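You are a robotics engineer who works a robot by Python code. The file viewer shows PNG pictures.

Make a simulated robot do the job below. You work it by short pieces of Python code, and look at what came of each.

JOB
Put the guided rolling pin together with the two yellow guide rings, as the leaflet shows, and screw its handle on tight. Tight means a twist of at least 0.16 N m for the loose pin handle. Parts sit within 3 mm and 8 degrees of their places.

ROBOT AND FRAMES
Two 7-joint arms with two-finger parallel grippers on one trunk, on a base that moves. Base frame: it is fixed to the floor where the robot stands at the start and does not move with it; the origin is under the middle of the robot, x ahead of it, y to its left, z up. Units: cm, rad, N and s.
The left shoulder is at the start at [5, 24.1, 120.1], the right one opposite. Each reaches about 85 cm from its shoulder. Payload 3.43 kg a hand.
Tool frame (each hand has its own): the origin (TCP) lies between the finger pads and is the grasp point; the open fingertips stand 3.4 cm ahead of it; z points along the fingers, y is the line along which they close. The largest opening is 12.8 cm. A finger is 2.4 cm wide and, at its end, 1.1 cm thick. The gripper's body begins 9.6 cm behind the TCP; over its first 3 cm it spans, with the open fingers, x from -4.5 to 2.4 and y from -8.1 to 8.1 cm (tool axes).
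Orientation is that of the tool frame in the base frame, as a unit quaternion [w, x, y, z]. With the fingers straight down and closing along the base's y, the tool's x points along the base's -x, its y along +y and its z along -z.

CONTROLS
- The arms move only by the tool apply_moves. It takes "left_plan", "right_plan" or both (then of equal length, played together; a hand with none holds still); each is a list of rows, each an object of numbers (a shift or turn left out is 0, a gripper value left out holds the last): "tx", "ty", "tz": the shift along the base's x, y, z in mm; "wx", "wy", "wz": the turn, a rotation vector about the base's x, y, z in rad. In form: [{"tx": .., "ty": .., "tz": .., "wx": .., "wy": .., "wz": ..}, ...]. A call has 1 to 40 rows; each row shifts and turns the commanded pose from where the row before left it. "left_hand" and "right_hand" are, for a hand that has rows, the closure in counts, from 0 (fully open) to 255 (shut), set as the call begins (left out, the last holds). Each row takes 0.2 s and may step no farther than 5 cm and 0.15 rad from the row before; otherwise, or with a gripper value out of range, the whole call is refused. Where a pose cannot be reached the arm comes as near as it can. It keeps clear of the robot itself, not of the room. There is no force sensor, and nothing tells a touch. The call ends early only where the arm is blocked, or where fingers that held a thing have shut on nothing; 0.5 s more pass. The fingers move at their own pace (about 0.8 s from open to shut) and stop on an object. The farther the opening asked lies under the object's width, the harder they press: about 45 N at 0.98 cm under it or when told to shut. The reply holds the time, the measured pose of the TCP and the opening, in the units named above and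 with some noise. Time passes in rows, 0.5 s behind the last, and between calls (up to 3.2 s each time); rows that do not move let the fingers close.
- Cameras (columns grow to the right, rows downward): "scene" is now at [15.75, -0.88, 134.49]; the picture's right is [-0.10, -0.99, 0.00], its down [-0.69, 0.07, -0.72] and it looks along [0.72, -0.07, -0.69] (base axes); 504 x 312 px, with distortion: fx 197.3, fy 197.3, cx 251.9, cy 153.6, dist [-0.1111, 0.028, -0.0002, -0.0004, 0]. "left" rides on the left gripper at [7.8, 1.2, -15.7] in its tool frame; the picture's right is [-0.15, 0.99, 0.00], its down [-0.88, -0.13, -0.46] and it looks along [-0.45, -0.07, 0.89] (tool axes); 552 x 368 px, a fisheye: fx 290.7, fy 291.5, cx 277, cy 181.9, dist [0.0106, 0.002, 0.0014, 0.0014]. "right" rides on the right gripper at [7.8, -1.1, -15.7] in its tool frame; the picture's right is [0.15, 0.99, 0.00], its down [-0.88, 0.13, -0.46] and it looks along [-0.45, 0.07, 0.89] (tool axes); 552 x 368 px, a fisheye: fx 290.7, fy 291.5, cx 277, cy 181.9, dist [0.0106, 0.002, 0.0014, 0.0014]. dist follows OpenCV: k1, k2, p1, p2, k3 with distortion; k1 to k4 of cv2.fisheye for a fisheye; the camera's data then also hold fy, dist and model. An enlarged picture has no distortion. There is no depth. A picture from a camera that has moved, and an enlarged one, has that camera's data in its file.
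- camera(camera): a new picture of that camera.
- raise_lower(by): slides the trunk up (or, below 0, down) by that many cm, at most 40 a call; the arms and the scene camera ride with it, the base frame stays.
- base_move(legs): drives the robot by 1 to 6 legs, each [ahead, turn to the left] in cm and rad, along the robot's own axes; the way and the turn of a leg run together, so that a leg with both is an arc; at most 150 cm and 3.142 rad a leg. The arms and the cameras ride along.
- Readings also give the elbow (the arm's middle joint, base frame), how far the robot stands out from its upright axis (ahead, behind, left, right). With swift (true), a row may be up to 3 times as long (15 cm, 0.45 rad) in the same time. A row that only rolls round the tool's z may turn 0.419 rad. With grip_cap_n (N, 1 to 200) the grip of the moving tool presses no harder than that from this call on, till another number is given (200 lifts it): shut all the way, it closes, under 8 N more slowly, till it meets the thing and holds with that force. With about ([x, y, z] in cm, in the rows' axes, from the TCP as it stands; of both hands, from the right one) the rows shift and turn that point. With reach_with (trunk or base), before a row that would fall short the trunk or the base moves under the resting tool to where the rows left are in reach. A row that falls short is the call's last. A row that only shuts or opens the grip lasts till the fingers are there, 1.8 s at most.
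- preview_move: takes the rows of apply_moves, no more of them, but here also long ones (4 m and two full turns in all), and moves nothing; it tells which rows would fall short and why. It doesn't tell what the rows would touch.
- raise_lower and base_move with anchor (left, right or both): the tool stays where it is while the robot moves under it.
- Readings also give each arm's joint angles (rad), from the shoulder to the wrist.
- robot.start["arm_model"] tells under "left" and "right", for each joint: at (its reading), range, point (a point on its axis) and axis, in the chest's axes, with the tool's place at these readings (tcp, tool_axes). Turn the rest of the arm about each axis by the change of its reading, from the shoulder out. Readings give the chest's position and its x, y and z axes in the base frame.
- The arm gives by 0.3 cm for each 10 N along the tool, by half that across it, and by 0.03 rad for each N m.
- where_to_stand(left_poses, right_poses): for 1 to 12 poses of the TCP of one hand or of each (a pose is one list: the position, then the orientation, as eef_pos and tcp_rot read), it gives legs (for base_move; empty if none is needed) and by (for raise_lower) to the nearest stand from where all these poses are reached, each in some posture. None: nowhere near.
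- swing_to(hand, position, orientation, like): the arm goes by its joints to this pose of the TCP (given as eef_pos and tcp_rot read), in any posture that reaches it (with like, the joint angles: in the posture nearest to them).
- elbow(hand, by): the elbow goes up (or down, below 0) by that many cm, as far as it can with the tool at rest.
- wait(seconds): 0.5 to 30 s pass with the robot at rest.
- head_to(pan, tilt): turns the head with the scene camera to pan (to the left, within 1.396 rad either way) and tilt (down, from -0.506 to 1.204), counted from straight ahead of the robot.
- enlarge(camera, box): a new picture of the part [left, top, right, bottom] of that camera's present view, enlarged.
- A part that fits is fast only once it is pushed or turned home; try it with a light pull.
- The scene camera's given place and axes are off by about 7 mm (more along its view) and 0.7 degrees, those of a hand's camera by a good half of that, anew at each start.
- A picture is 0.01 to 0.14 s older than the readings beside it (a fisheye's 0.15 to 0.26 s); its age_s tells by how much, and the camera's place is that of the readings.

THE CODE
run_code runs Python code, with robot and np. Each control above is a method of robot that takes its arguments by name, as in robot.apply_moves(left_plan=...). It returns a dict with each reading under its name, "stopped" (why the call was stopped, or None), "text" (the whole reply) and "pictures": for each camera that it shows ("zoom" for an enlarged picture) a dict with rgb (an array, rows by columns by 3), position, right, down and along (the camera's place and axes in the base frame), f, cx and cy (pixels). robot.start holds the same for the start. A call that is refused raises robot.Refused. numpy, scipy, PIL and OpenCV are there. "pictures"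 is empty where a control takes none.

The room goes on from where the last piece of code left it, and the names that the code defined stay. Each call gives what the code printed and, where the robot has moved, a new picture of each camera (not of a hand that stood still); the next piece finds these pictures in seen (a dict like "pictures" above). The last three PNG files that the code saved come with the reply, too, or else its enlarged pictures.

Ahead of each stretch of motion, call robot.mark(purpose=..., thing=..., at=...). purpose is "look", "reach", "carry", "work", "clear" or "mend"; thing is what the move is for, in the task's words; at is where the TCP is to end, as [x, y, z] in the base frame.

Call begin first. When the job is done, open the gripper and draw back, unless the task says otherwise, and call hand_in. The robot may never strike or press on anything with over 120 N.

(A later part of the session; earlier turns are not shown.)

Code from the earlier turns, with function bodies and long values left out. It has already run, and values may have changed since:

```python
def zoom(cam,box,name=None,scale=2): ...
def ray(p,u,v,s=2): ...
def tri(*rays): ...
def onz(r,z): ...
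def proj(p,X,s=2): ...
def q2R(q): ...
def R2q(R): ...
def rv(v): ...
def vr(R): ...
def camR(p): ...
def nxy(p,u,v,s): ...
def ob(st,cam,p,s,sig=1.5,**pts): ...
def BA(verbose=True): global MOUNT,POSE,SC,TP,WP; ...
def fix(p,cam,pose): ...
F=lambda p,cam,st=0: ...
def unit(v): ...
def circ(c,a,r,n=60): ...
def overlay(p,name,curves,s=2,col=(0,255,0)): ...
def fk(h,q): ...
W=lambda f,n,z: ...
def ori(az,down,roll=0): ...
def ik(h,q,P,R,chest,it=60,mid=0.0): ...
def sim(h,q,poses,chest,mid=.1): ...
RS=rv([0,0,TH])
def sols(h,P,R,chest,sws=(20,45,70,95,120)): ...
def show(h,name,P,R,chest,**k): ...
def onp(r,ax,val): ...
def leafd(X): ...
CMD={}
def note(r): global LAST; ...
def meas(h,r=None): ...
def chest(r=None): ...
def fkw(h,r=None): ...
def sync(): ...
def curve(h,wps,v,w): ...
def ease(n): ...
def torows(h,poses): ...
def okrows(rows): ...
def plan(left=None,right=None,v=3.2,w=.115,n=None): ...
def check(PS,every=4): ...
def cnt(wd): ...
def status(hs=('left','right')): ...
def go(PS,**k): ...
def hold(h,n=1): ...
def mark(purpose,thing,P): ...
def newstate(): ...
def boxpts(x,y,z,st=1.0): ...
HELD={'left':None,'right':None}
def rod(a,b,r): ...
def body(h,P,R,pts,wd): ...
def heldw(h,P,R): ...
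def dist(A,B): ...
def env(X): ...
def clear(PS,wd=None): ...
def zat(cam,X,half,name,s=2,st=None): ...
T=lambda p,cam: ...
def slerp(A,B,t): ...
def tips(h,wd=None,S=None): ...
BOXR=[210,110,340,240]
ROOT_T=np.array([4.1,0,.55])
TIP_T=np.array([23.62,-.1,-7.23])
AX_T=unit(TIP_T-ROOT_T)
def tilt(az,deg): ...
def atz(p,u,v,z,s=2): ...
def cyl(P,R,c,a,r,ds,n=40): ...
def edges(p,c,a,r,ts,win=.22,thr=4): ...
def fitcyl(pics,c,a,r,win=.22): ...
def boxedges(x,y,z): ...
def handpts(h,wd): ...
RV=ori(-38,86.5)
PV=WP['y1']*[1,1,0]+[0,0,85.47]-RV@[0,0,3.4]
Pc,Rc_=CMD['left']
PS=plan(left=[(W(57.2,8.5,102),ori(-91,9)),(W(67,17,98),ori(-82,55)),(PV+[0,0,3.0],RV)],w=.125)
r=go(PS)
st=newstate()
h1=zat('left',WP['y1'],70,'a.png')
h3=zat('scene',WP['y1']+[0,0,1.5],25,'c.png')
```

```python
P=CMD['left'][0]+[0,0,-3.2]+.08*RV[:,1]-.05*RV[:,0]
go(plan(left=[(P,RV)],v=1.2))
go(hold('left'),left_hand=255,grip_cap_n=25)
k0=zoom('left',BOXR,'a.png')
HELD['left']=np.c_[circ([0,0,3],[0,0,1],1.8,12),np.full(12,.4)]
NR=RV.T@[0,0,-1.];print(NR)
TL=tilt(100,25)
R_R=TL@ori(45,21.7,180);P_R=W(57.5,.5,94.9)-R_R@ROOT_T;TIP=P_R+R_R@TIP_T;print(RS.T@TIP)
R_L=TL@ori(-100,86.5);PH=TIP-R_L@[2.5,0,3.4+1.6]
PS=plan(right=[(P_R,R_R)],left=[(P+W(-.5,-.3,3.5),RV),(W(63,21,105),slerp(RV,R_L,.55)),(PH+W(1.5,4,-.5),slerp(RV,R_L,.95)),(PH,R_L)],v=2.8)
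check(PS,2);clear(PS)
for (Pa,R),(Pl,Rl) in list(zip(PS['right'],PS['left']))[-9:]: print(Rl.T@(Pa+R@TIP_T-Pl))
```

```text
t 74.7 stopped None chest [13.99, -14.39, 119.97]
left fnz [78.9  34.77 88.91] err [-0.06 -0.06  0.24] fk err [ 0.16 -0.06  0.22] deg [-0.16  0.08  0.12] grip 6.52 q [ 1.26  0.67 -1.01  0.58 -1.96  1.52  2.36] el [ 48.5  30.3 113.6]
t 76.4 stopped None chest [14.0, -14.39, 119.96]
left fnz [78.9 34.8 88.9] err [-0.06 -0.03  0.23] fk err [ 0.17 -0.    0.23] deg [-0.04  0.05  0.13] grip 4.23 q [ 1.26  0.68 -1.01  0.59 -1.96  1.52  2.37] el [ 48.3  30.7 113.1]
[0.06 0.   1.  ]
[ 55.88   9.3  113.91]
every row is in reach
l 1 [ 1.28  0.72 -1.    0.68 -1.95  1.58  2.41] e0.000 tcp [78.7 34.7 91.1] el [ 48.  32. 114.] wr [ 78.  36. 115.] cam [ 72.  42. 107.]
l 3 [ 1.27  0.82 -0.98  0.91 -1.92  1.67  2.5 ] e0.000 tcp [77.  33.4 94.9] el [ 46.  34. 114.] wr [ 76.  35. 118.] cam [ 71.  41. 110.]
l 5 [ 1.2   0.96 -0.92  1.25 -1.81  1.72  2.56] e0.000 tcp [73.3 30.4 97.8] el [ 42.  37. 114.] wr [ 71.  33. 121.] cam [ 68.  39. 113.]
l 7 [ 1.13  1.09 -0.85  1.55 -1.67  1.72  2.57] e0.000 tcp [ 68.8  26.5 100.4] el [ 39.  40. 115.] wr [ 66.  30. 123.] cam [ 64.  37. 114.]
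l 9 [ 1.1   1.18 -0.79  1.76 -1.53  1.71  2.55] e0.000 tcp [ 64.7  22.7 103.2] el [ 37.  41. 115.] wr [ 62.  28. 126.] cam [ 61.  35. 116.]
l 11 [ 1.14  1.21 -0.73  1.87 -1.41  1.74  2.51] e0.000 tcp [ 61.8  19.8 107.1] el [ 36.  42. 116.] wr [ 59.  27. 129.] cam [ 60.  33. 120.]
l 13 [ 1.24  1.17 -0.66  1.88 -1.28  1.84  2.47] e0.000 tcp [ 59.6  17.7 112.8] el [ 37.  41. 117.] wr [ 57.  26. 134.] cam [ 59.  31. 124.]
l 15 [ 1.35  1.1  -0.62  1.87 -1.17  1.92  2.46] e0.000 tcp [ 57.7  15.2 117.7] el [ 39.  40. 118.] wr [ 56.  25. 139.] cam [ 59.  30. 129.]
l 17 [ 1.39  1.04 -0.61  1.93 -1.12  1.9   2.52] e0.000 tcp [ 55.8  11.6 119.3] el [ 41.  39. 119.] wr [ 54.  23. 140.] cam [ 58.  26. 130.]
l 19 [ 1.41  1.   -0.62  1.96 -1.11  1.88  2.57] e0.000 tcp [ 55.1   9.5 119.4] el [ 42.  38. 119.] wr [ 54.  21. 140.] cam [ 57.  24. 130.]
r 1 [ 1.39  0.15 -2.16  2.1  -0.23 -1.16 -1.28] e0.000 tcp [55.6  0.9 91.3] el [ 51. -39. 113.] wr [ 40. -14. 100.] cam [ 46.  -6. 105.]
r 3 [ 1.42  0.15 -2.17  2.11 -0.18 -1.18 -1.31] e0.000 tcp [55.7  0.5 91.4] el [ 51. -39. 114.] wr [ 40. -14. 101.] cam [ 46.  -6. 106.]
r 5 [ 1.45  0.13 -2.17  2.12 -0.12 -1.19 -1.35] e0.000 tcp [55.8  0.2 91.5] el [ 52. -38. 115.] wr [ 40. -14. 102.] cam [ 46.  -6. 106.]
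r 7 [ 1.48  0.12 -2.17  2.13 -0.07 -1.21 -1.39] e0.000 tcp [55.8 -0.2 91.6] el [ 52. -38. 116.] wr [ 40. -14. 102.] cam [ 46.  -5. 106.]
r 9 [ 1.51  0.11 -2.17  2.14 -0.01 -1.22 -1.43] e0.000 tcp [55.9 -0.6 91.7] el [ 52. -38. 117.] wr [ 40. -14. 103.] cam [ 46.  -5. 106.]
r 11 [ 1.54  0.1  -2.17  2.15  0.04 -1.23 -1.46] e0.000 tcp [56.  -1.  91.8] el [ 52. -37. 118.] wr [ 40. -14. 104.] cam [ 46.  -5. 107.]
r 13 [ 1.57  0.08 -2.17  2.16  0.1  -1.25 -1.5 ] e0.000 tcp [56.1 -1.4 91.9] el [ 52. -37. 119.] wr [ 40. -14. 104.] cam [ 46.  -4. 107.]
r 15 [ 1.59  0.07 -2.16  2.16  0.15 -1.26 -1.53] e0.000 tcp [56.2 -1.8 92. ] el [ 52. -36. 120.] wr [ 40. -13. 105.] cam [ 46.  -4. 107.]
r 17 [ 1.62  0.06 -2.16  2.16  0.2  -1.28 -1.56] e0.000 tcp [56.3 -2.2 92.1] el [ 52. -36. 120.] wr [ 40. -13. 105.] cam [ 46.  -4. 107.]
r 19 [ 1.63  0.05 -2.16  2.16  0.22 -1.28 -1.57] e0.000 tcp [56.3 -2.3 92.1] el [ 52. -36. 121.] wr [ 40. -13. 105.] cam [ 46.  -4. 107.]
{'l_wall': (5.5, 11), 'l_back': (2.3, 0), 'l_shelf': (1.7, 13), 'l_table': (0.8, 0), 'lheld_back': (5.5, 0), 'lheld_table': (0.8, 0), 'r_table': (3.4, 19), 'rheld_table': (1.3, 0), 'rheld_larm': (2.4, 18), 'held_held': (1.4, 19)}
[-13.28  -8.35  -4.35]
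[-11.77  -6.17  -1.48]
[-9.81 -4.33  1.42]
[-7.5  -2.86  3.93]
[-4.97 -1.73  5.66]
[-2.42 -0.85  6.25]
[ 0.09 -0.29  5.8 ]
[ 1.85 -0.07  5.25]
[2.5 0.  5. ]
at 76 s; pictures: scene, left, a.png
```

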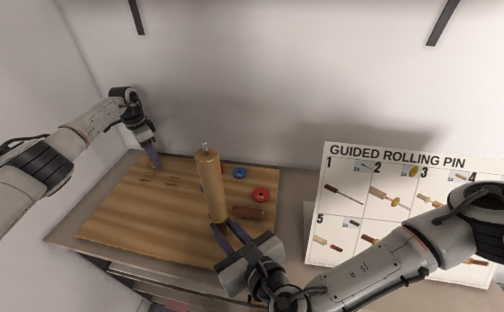

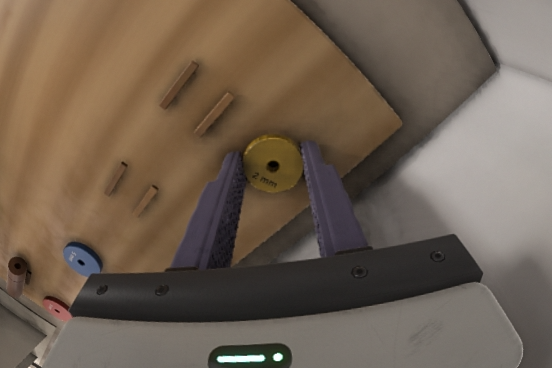

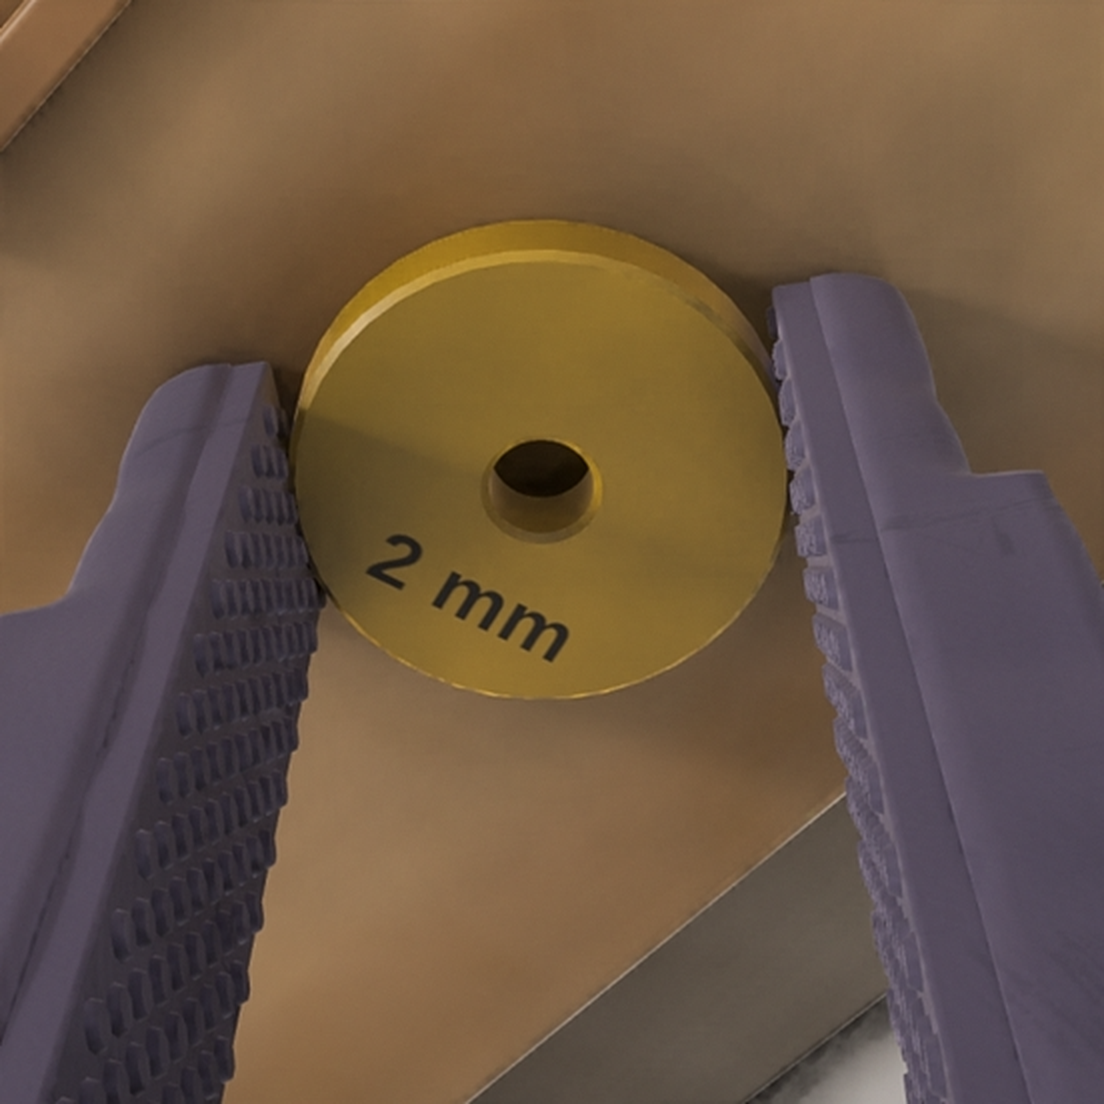

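```python
TL=tilt(112,29)
R_R=TL@ori(45,21.7,180);P_R=W(57.5,.5,94.9)-R_R@ROOT_T;TIP=P_R+R_R@TIP_T;print(RS.T@TIP,RS.T@(P_R+R_R@(ROOT_T-8.5*AX_T)))
R_L=TL@ori(-105,86.5);PH=TIP-R_L@[-4.2,0,3.4+1.6]
mark('carry','second yellow guide ring to the tip of the axle',PH)
go(plan(left=[(P+W(-.5,-.3,2.5),RV)],v=1.3))
k1=zoom('left',BOXR,'a.png')
PS=plan(right=[(P_R,R_R)],left=[(W(60,24,104),slerp(RV,R_L,.6)),(PH,R_L)],v=2.8)
check(PS,3);clear(PS)
for (Pa,R),(Pl,Rl) in list(zip(PS['right'],PS['left']))[-6:]: print(Rl.T@(Pa+R@TIP_T-Pl))
```

```text
[ 53.61  10.   113.24] [59.07 -3.34 87.48]
t 77.6 stopped None chest [14.04, -14.38, 119.96]
left fnz [78.39 34.58 91.17] err [-0.07  0.06  0.  ] fk err [0.13 0.06 0.05] deg [-0.16  0.08  0.12] grip 4.23 q [ 1.27  0.73 -1.    0.69 -1.95  1.58  2.42] el [ 47.3  31.8 113.5]
every row is in reach
l 2 [ 1.12  0.97 -0.93  1.19 -1.83  1.61  2.5 ] e0.000 tcp [73.7 32.6 93.2] el [ 42.  37. 113.] wr [ 72.  35. 117.] cam [ 68.  41. 108.]
l 5 [ 0.99  1.25 -0.83  1.66 -1.62  1.56  2.47] e0.000 tcp [66.5 28.8 97.7] el [ 35.  42. 115.] wr [ 63.  33. 121.] cam [ 61.  40. 111.]
l 8 [ 0.96  1.44 -0.74  1.93 -1.4   1.49  2.34] e0.000 tcp [ 60.8  24.8 103. ] el [ 30.  44. 118.] wr [ 56.  32. 125.] cam [ 57.  37. 116.]
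l 11 [ 1.03  1.51 -0.65  2.07 -1.19  1.51  2.2 ] e0.000 tcp [ 56.7  20.3 109.2] el [ 28.  44. 120.] wr [ 52.  30. 130.] cam [ 56.  34. 121.]
l 14 [ 1.15  1.43 -0.56  2.08 -1.05  1.62  2.14] e0.000 tcp [ 54.2  16.4 115.1] el [ 30.  44. 119.] wr [ 50.  28. 135.] cam [ 55.  31. 126.]
l 15 [ 1.16  1.41 -0.55  2.08 -1.04  1.63  2.14] e0.000 tcp [ 54.1  16.1 115.6] el [ 31.  44. 119.] wr [ 50.  28. 136.] cam [ 55.  31. 126.]
r 2 [ 1.41  0.14 -2.17  2.1  -0.2  -1.18 -1.31] e0.000 tcp [55.7  0.6 91.4] el [ 51. -39. 114.] wr [ 40. -14. 101.] cam [ 46.  -6. 105.]
r 5 [ 1.47  0.12 -2.18  2.13 -0.11 -1.23 -1.39] e0.000 tcp [56.  -0.2 91.6] el [ 52. -38. 116.] wr [ 40. -14. 102.] cam [ 46.  -5. 106.]
r 8 [ 1.52  0.08 -2.19  2.14 -0.02 -1.28 -1.47] e0.000 tcp [56.2 -1.  91.8] el [ 52. -37. 117.] wr [ 40. -14. 103.] cam [ 45.  -5. 106.]
r 11 [ 1.57  0.05 -2.2   2.15  0.06 -1.32 -1.55] e0.000 tcp [56.5 -1.8 92. ] el [ 52. -36. 119.] wr [ 39. -13. 103.] cam [ 45.  -4. 106.]
r 14 [ 1.6   0.02 -2.2   2.16  0.13 -1.36 -1.61] e0.000 tcp [56.7 -2.4 92.1] el [ 52. -35. 120.] wr [ 39. -13. 104.] cam [ 45.  -3. 106.]
r 15 [ 1.6   0.02 -2.2   2.16  0.13 -1.36 -1.61] e0.000 tcp [56.7 -2.5 92.1] el [ 52. -35. 120.] wr [ 39. -13. 104.] cam [ 45.  -3. 106.]
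{'l_wall': (2.7, 11), 'l_back': (3.4, 0), 'l_shelf': (8.0, 12), 'l_table': (2.9, 0), 'lheld_back': (6.6, 0), 'lheld_table': (2.8, 0), 'r_table': (3.4, 15), 'rheld_table': (1.3, 0), 'rheld_larm': (3.6, 15), 'held_held': (2.3, 15)}
[-15.36  -3.7   -2.59]
[-12.74  -1.75  -0.27]
[-9.67 -0.47  1.91]
[-6.76  0.04  3.66]
[-4.9   0.06  4.65]
[-4.2  0.   5. ]
at 78 s; pictures: scene, left, a.png
```

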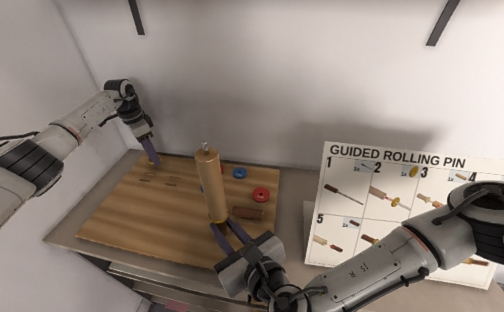

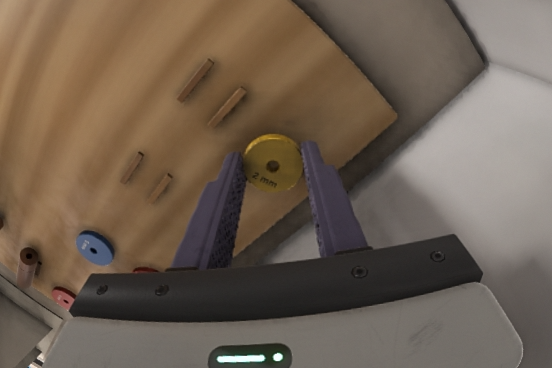

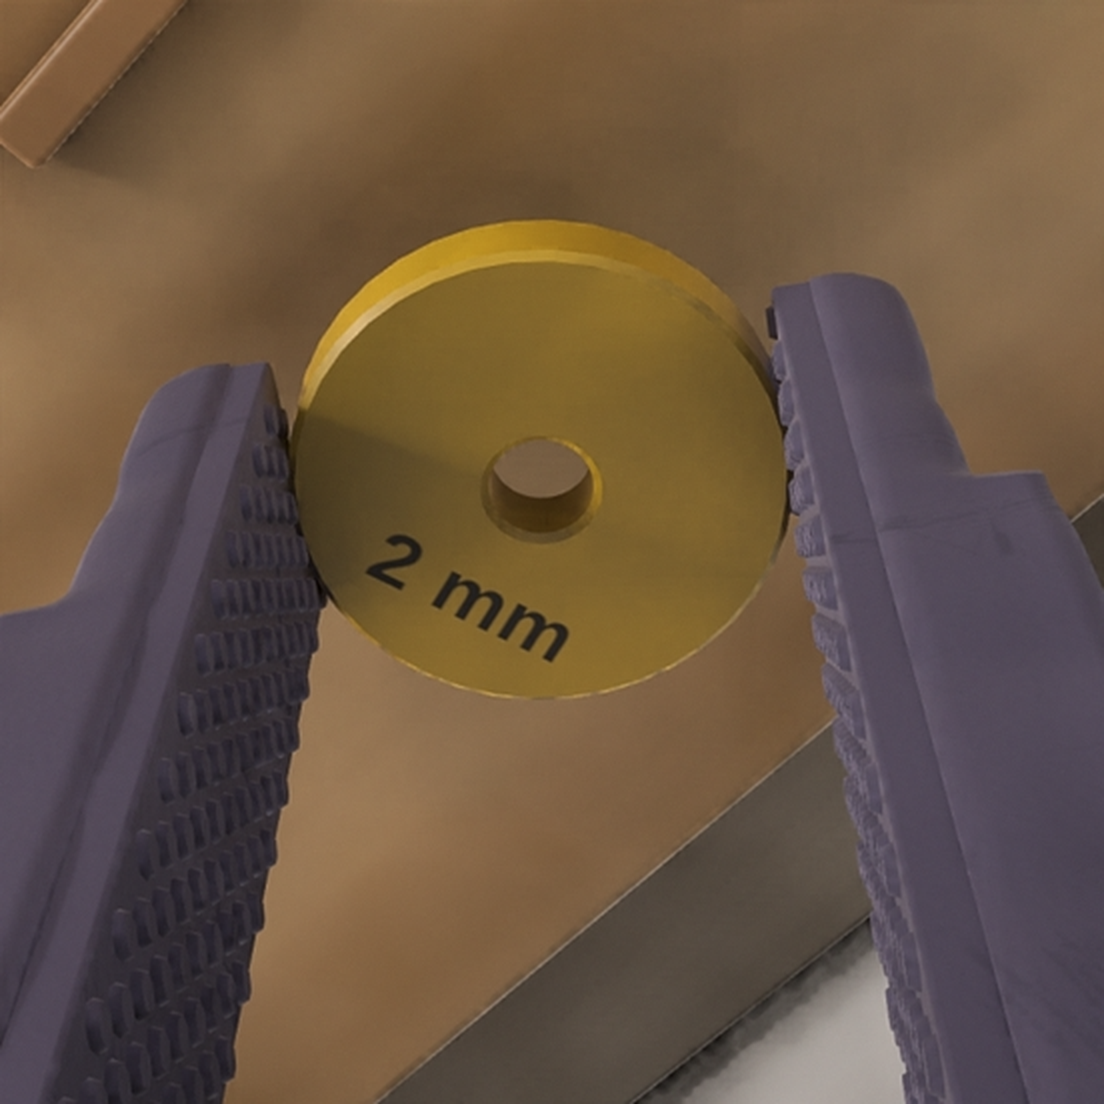

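```python
TL=tilt(108,28)
R_R=TL@ori(45,21.7,180);P_R=W(57.5,-.5,95)-R_R@ROOT_T;TIP=P_R+R_R@TIP_T
R_L=TL@ori(-105,86.5);PH=TIP-R_L@[-4.2,0,3.4+1.6]
PS=plan(right=[(P_R,R_R)],left=[(W(61.5,22,103.5),slerp(RV,R_L,.6)),(PH,R_L)],v=2.8)
check(PS,4);clear(PS)
r=go(PS)
if r['stopped']: sync()
st=newstate();print(st)
k2=zoom('left',[200,100,350,250],'a.png');s2=zat('scene',TIP+W(0,1.5,0),40,'b.png',3)
overlay(F(k2,'left',st),'a.png',[[TIP],tips('left')]);overlay(s2,'b.png',[[TIP],tips('left')],3)
k5=zoom('right',[220,40,360,180],'c.png')
```

```text
every row is in reach
l 3 [ 1.08  1.04 -0.9   1.36 -1.77  1.61  2.51] e0.000 tcp [71.9 30.1 94.4] el [ 40.  39. 113.] wr [ 69.  33. 118.] cam [ 66.  39. 109.]
l 7 [ 1.    1.29 -0.78  1.83 -1.51  1.56  2.43] e0.000 tcp [ 63.8  24.  100.9] el [ 34.  43. 116.] wr [ 60.  30. 123.] cam [ 60.  36. 114.]
l 11 [ 1.07  1.38 -0.65  2.03 -1.24  1.59  2.27] e0.000 tcp [ 57.8  18.4 109.2] el [ 31.  43. 118.] wr [ 54.  28. 130.] cam [ 57.  33. 121.]
l 15 [ 1.2   1.3  -0.56  2.03 -1.08  1.71  2.2 ] e0.000 tcp [ 55.   15.  115.9] el [ 34.  43. 118.] wr [ 52.  27. 136.] cam [ 57.  30. 126.]
r 3 [ 1.44  0.14 -2.17  2.12 -0.17 -1.19 -1.34] e0.000 tcp [55.8  0.2 91.5] el [ 52. -39. 115.] wr [ 40. -14. 101.] cam [ 46.  -6. 106.]
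r 7 [ 1.51  0.11 -2.19  2.15 -0.04 -1.25 -1.44] e0.000 tcp [56.1 -1.2 91.8] el [ 52. -38. 117.] wr [ 40. -14. 103.] cam [ 46.  -5. 106.]
r 11 [ 1.58  0.08 -2.19  2.18  0.08 -1.3  -1.54] e0.000 tcp [56.4 -2.6 92.1] el [ 52. -37. 119.] wr [ 40. -14. 104.] cam [ 45.  -5. 106.]
r 15 [ 1.62  0.06 -2.2   2.19  0.16 -1.34 -1.6 ] e0.000 tcp [56.6 -3.4 92.2] el [ 52. -36. 120.] wr [ 39. -14. 105.] cam [ 45.  -4. 106.]
{'l_wall': (3.5, 11), 'l_back': (3.3, 0), 'l_shelf': (6.2, 12), 'l_table': (2.8, 0), 'lheld_back': (6.5, 0), 'lheld_table': (2.8, 0), 'r_leaf': (8.6, 7), 'r_table': (3.5, 15), 'rheld_table': (1.3, 0), 'rheld_larm': (3.6, 15), 'held_held': (2.3, 15)}
t 81.1 stopped None chest [14.05, -14.39, 119.96]
left fnz [ 54.97  15.   116.05] err [-0.02  0.03  0.13] fk err [0.14 0.03 0.13] deg [0.13 0.53 0.18] grip 4.24 q [ 1.21  1.28 -0.56  2.02 -1.09  1.73  2.22] el [ 33.9  42.5 118.1]
right fnz [56.59 -3.21 92.2 ] err [ 0.03  0.23 -0.05] fk err [ 0.22 -0.01 -0.14] deg [ 0.07 -0.18 -0.19] grip 2.67 q [ 1.61  0.06 -2.2   2.18  0.15 -1.34 -1.61] el [ 52.  -36.3 120.3]
16
at 81 s; pictures: scene, right, left, a.png, b.png, c.png
```

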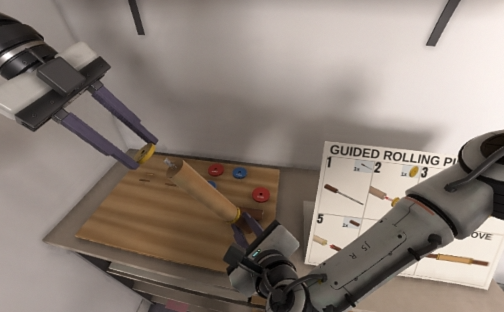

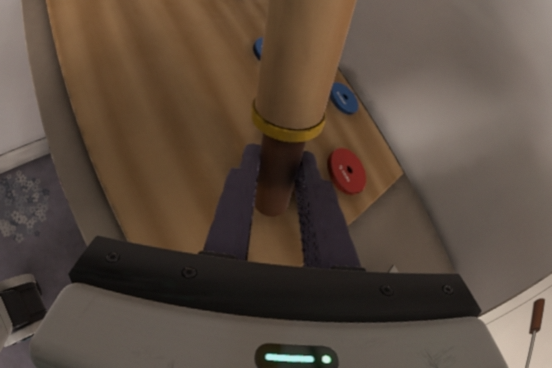

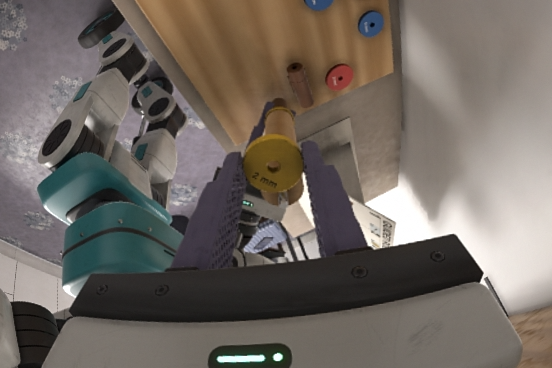

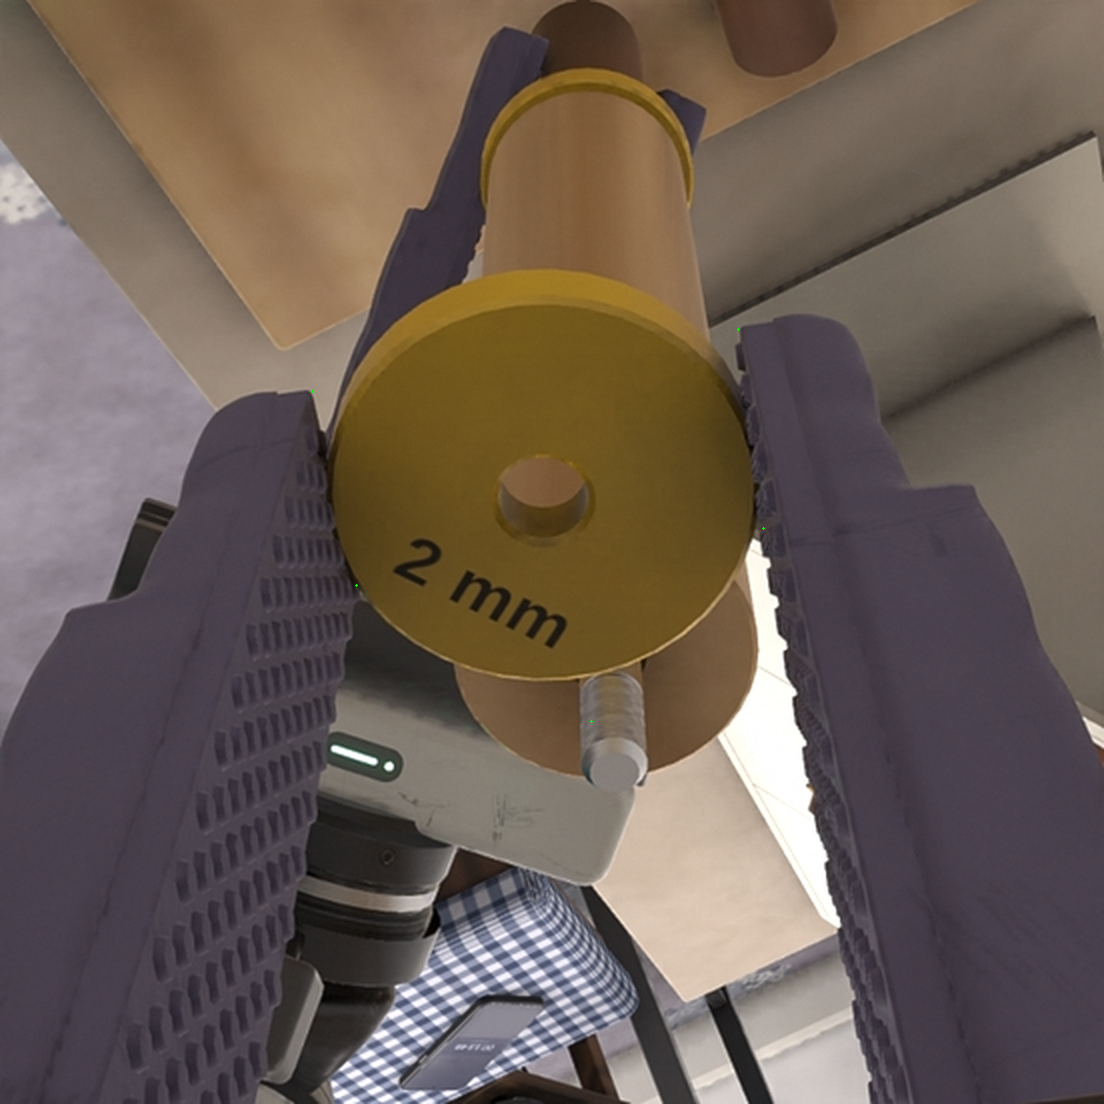

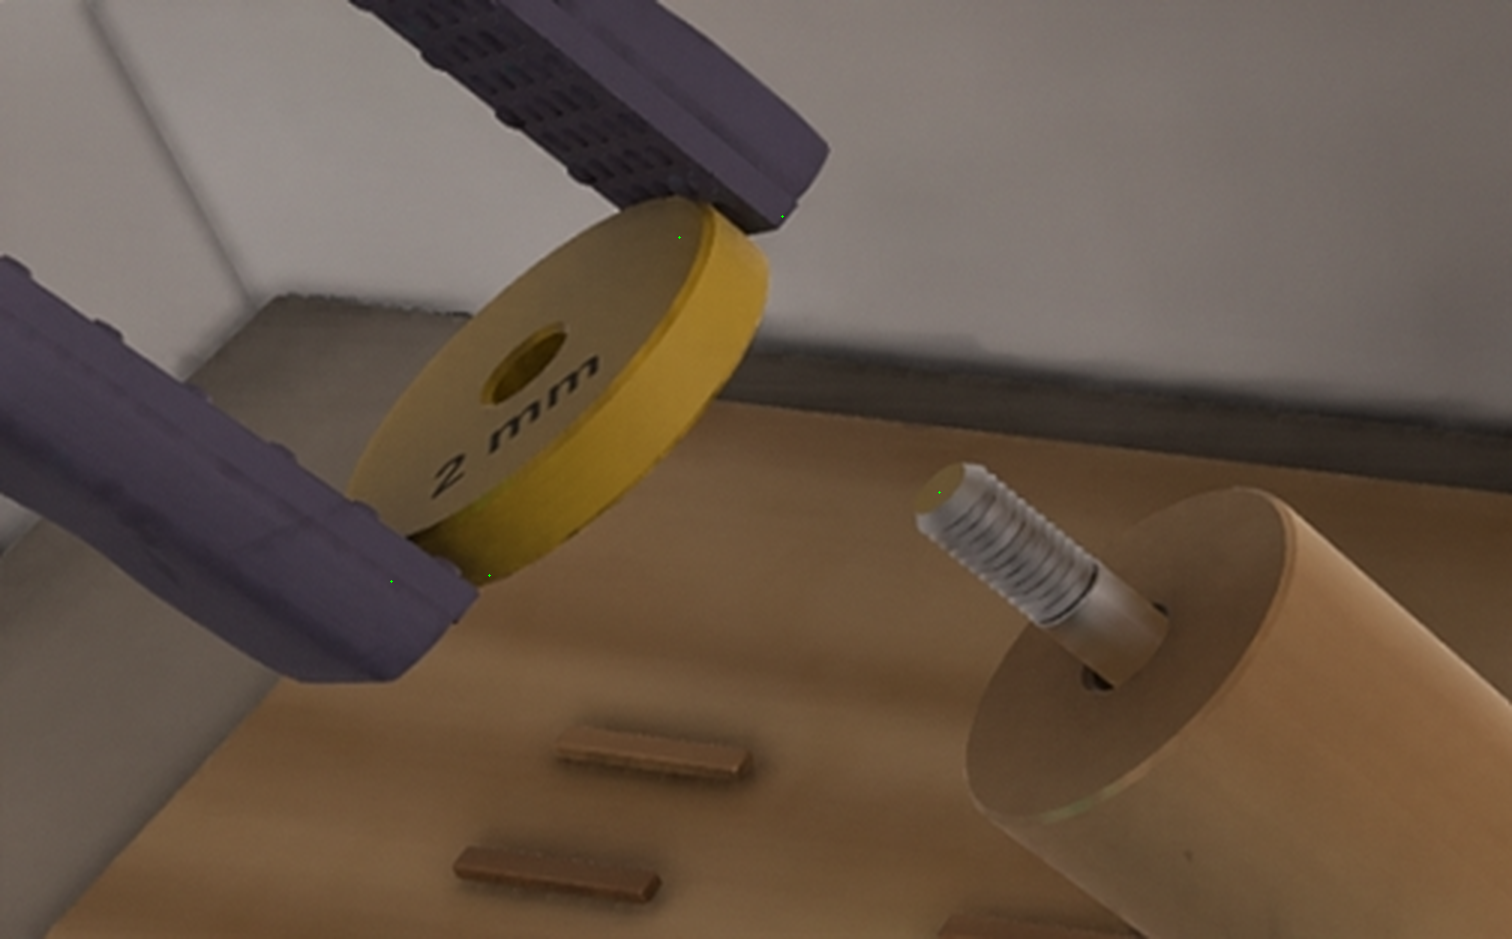

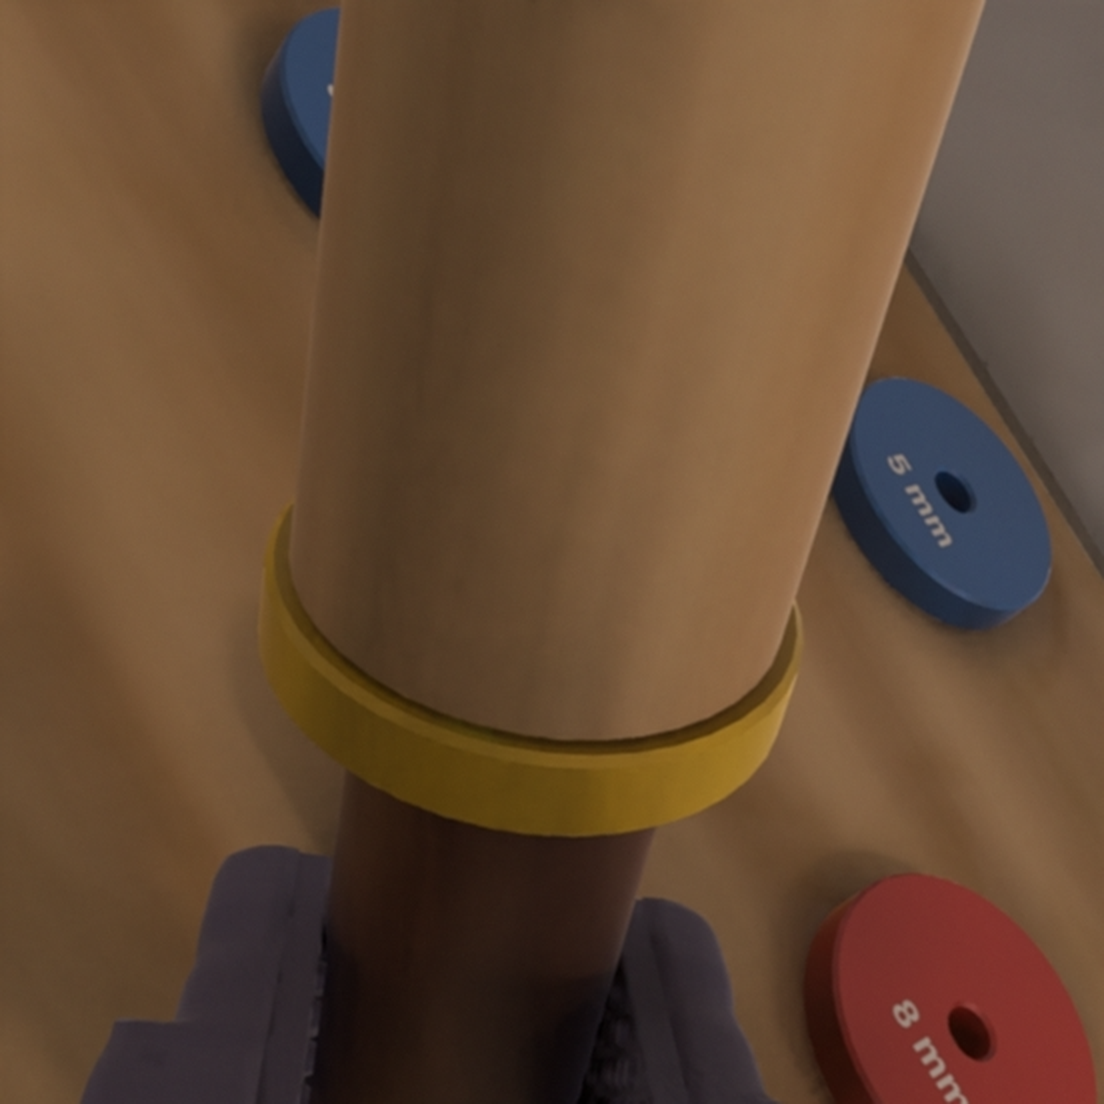

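```python
note(robot.wait(seconds=.5));status()
st=newstate();print(st)
k2=zoom('left',[200,100,350,250],'a.png');s2=zat('scene',TIP+W(0,1.5,0),40,'b.png',3)
s3=zat('scene',TIP-10*(R_R@AX_T),65,None)
Pl,Rl=POSE[st]['left'];Pr,Rr=POSE[st]['right']
cA,aA=fitcyl([(s3,np.arange(3,19.5,.4)),(F(k2,'left',st),np.arange(11,19,.3))],Pr+Rr@TIP_T,-Rr@AX_T,2.0,.3)
print(Rl.T@(cA-Pl),np.degrees(Rl.T@aA),np.degrees(Rl.T@(-Rr@AX_T)))
```

```text
t 81.6 stopped None chest [14.03, -14.38, 119.96]
left fnz [ 54.93  15.03 115.97] err [-0.05  0.05  0.05] fk err [ 0.09 -0.03  0.02] deg [0.11 0.56 0.34] grip 4.24 q [ 1.21  1.28 -0.56  2.02 -1.09  1.73  2.22] el [ 33.8  42.7 118.2]
right fnz [56.59 -3.21 92.22] err [ 0.03  0.23 -0.03] fk err [ 0.2  -0.01 -0.13] deg [ 0.07 -0.18 -0.19] grip 2.67 q [ 1.61  0.06 -2.2   2.18  0.15 -1.34 -1.61] el [ 52.  -36.3 120.3]
17
n [81, 46] dr 0.003 mad 0.006
[-4.    0.06  5.05] [ 4.39  0.68 57.12] [ 3.38  0.69 57.19]
at 82 s; pictures: scene, a.png, b.png
```

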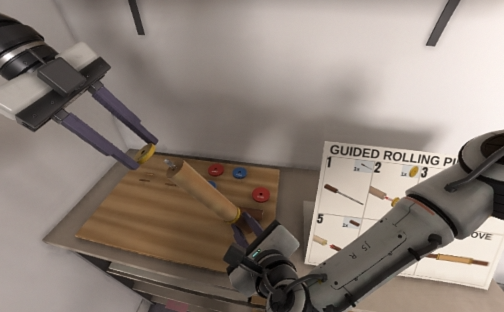

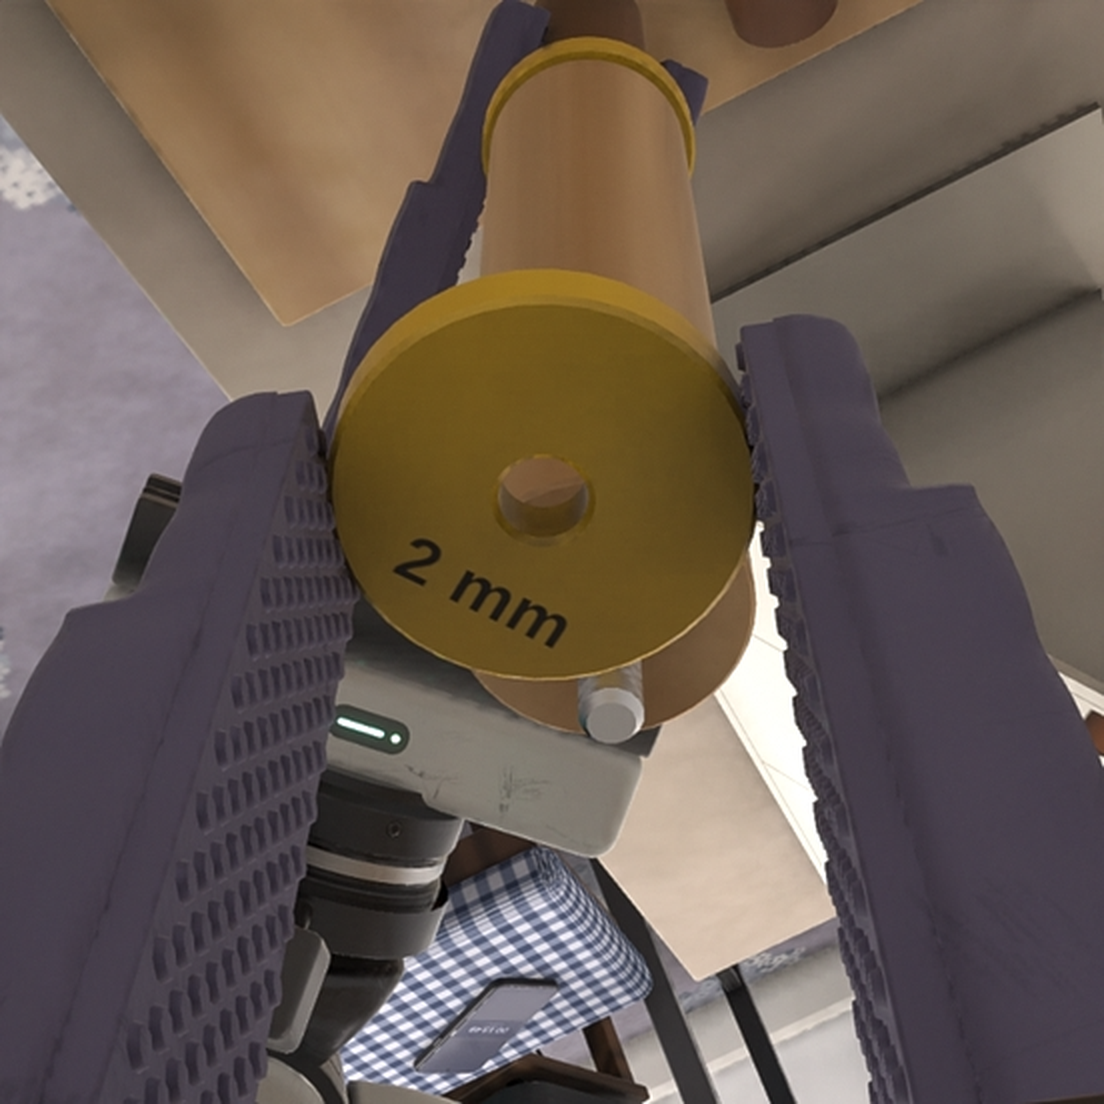

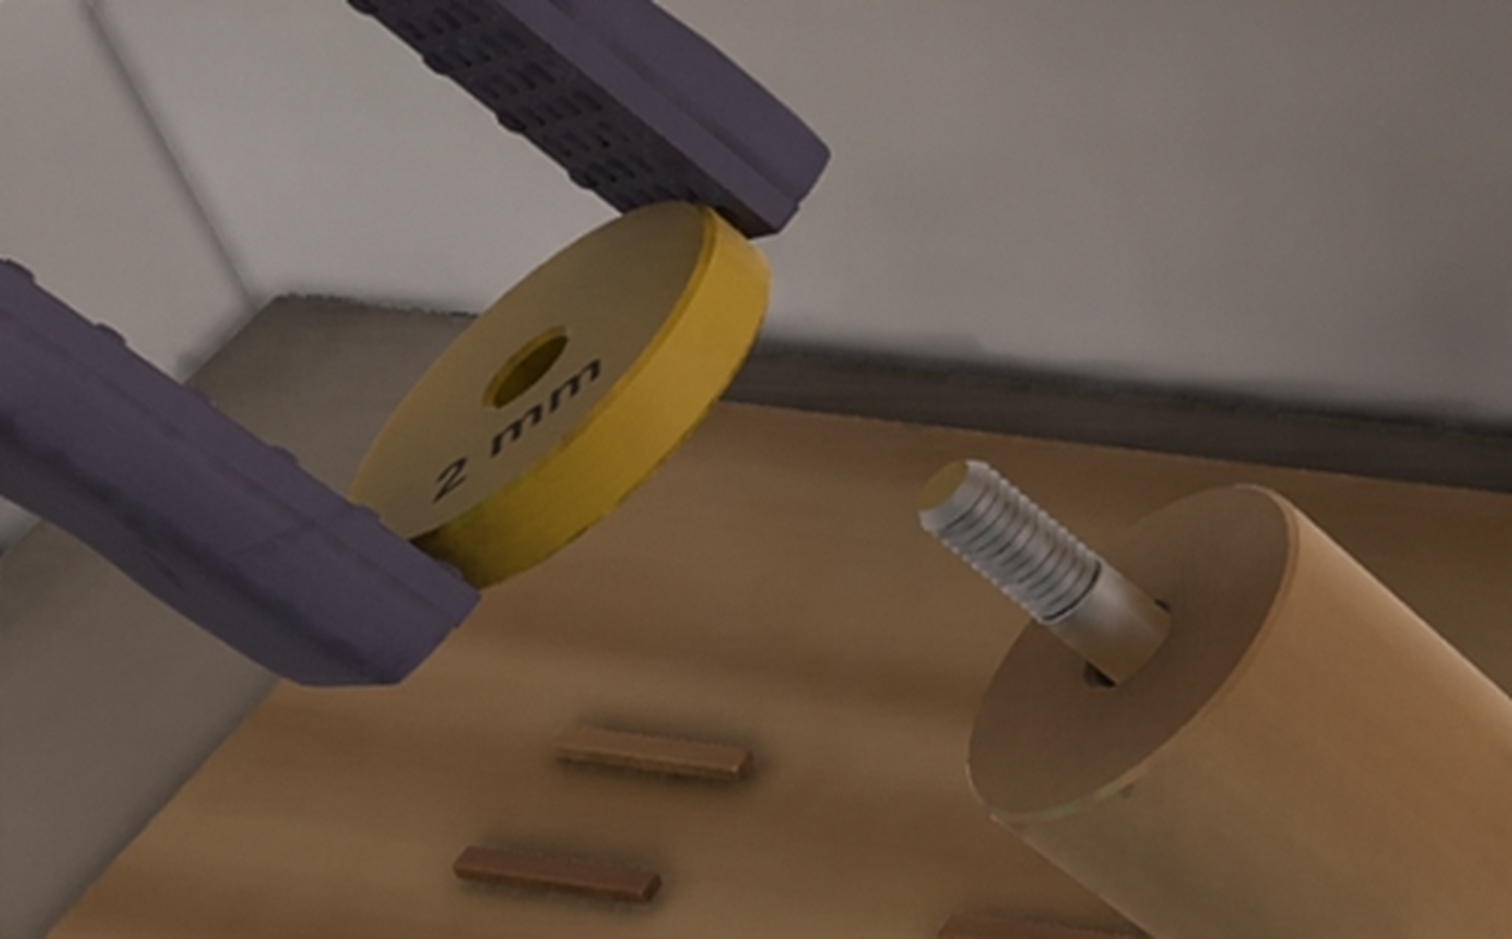

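```python
a=F(k2,'left',st)
Xt,e=tri(ray(a,612,721),ray(s2,943,486,3));Xh,e2=tri(ray(a,543,499),ray(s2,526,368,3));print(Rl.T@(Xt-Pl),e,Rl.T@(Xh-Pl),e2)
Xb=ray(s2,1128,643,3);o,d=Xb;A=np.c_[aA,-d];print('protrusion',np.linalg.lstsq(A,o-Xt,rcond=None)[0][0])
RTOP=Rl.T@(Xh-Pl);RBOT=RTOP+.8*NR
Pc,Rc_=CMD['left'];dR=rv(np.cross(Rl@NR,aA));R=dR@Rc_
P=Pc+Rc_@RBOT+(Xt-.3*aA-(Pl+Rl@RBOT))-R@RBOT
def settle(PS): return {h:PS[h]+[PS[h][-1]] for h in PS}
mark('carry','second yellow guide ring onto the axle',P)
go(settle(plan(left=[(Pc+(P-Pc)*.7-.25*aA,R),(P,R)],v=1.3)))
st=newstate();k3=zoom('left',[245,135,301,191],'a.png');s3=zat('scene',Xt,30,'b.png',3)
overlay(T(k3,'left'),'a.png',[circ(RTOP+NR*1.1,NR,.29,24),circ(RTOP,NR,.51,24)])
```

```text
[-4.16  0.11  5.04] [0.06 0.06] [-0.09 -0.05  2.68] [0.06 0.06]
protrusion 2.4724215680824564
t 82.9 stopped None chest [14.03, -14.38, 119.96]
left fnz [ 53.91  10.75 116.68] err [-0.14 -0.02 -0.07] fk err [ 0.05  0.01 -0.07] deg [-0.21  0.29 -0.28] grip 4.24 q [ 1.28  1.18 -0.58  2.11 -1.11  1.72  2.38] el [ 36.9  41.  117.9]
at 83 s; pictures: scene, left, b.png, a.png
```

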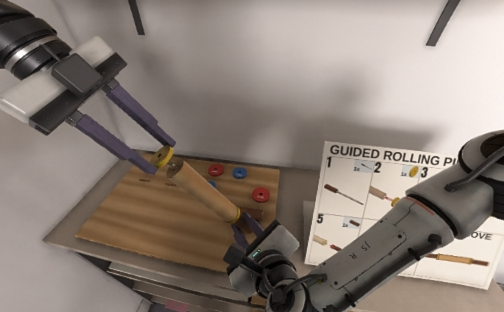

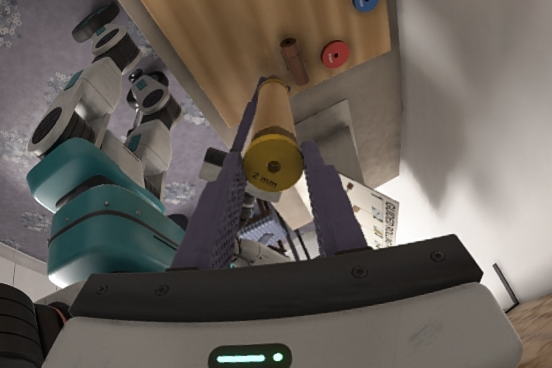

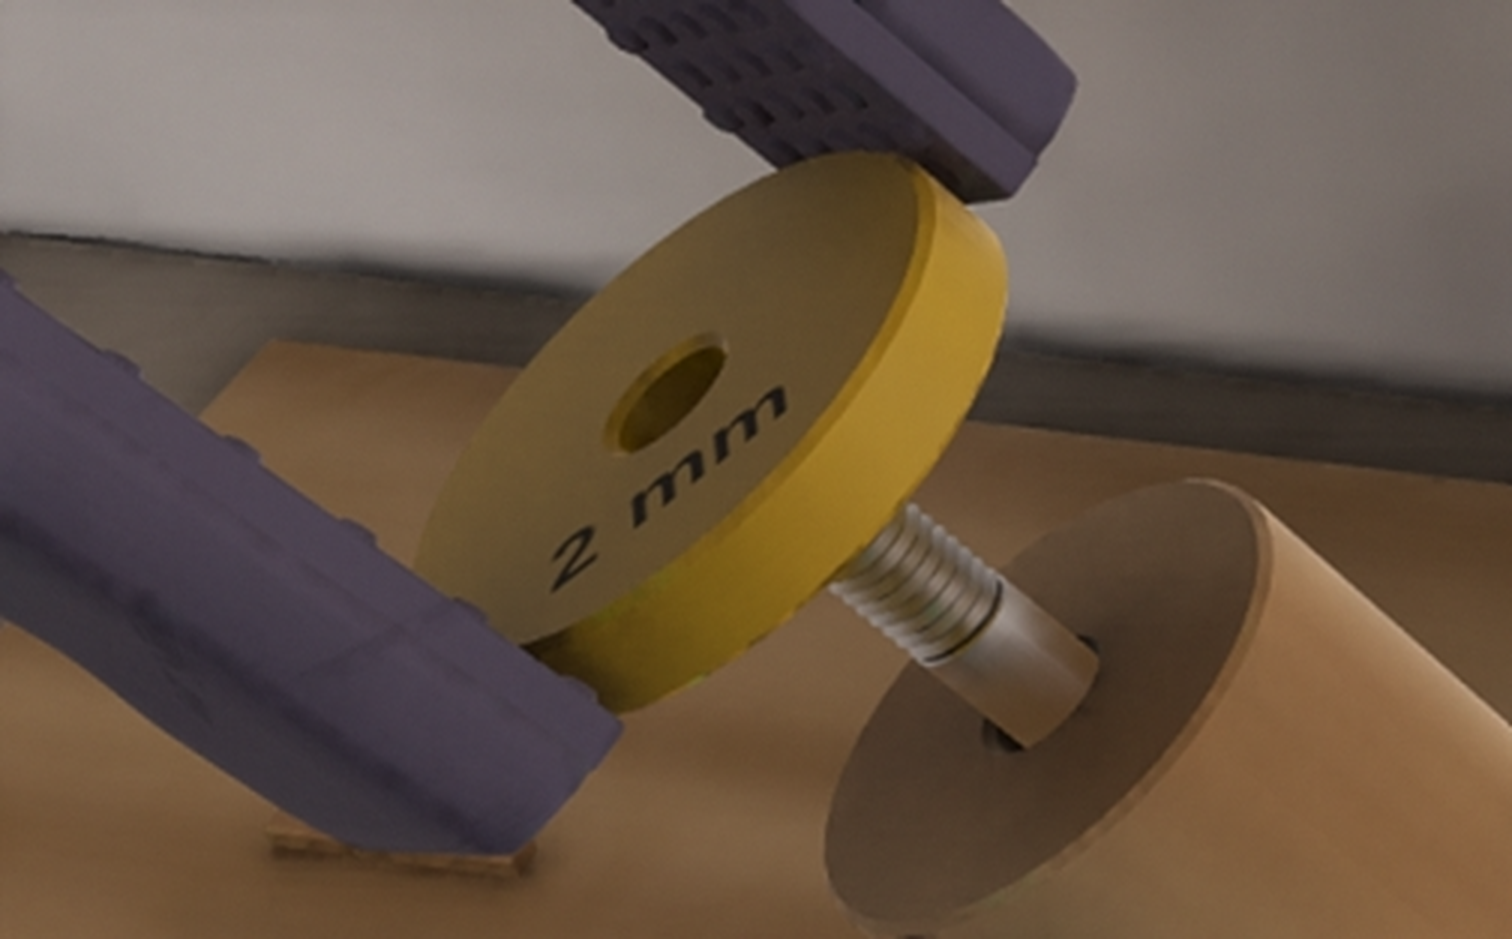

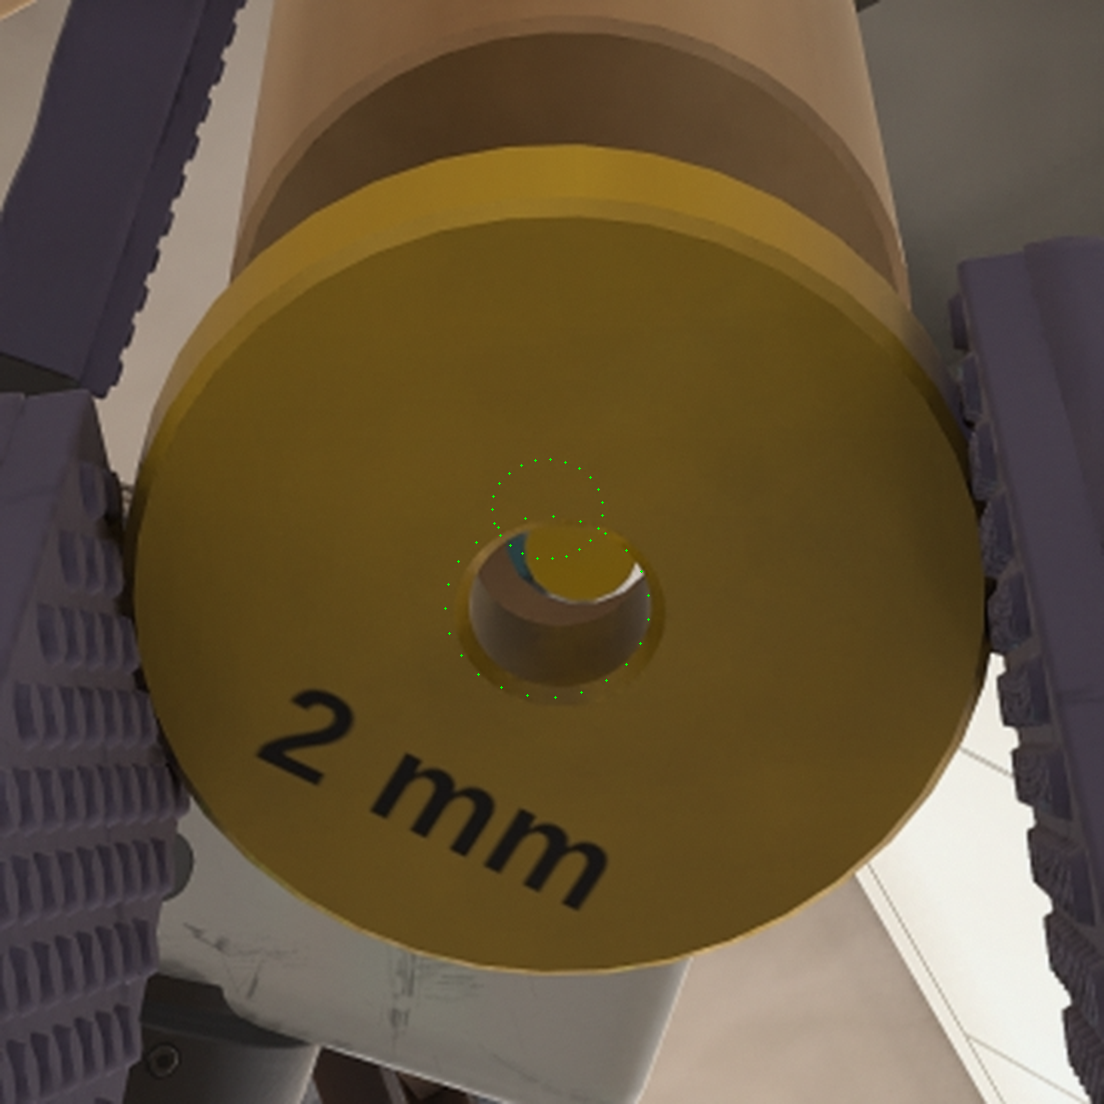

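```python
Pl,Rl=POSE[st]['left'];a=F(k3,'left',st)
Xh,e2=tri(ray(a,560,612),ray(s3,666,394,3));o,d=ray(s3,1041,695,3);Xt2,e=tri(ray(a,581,551),(o-2.47*aA,d))
dv=Xt2-Xh;gap=dv@aA-.8;lat=dv-aA*(dv@aA);print(gap,Rl.T@lat,e,e2)
zt=(Rl.T@(Xt2-Pl))[2];zh=(Rl.T@(Xh-Pl))[2];dv2=Rl@(atz(k3,581,551,zt)-atz(k3,560,612,zh));lat2=dv2-aA*(dv2@aA);print(Rl.T@lat2)
P0=CMD['left'][0]+(lat+lat2)/2;R=CMD['left'][1]
mark('work','second yellow guide ring down onto the barrel',P0+(gap+2.4)*aA)
go(settle({'left':[(P0+t*aA,R) for t in(0,gap*.5,gap+.15,gap+.5,gap+1.0)]}))
k4=zoom('left',[235,125,311,201],'a.png');s3=zat('scene',Xt,30,'b.png',2)
```

```text
0.1692820243960682 [-0.16  0.03  0.01] [0.13 0.13] [0.07 0.07]
[-0.18  0.09  0.01]
t 84.3 stopped None chest [14.03, -14.38, 119.96]
left fnz [ 54.06  10.17 115.67] err [-0.17  0.07 -0.12] fk err [0.08 0.02 0.04] deg [-0.31  0.25 -0.11] grip 4.24 q [ 1.26  1.18 -0.59  2.13 -1.14  1.69  2.39] el [ 37.3  41.  117.6]
at 84 s; pictures: scene, left, a.png, b.png
```

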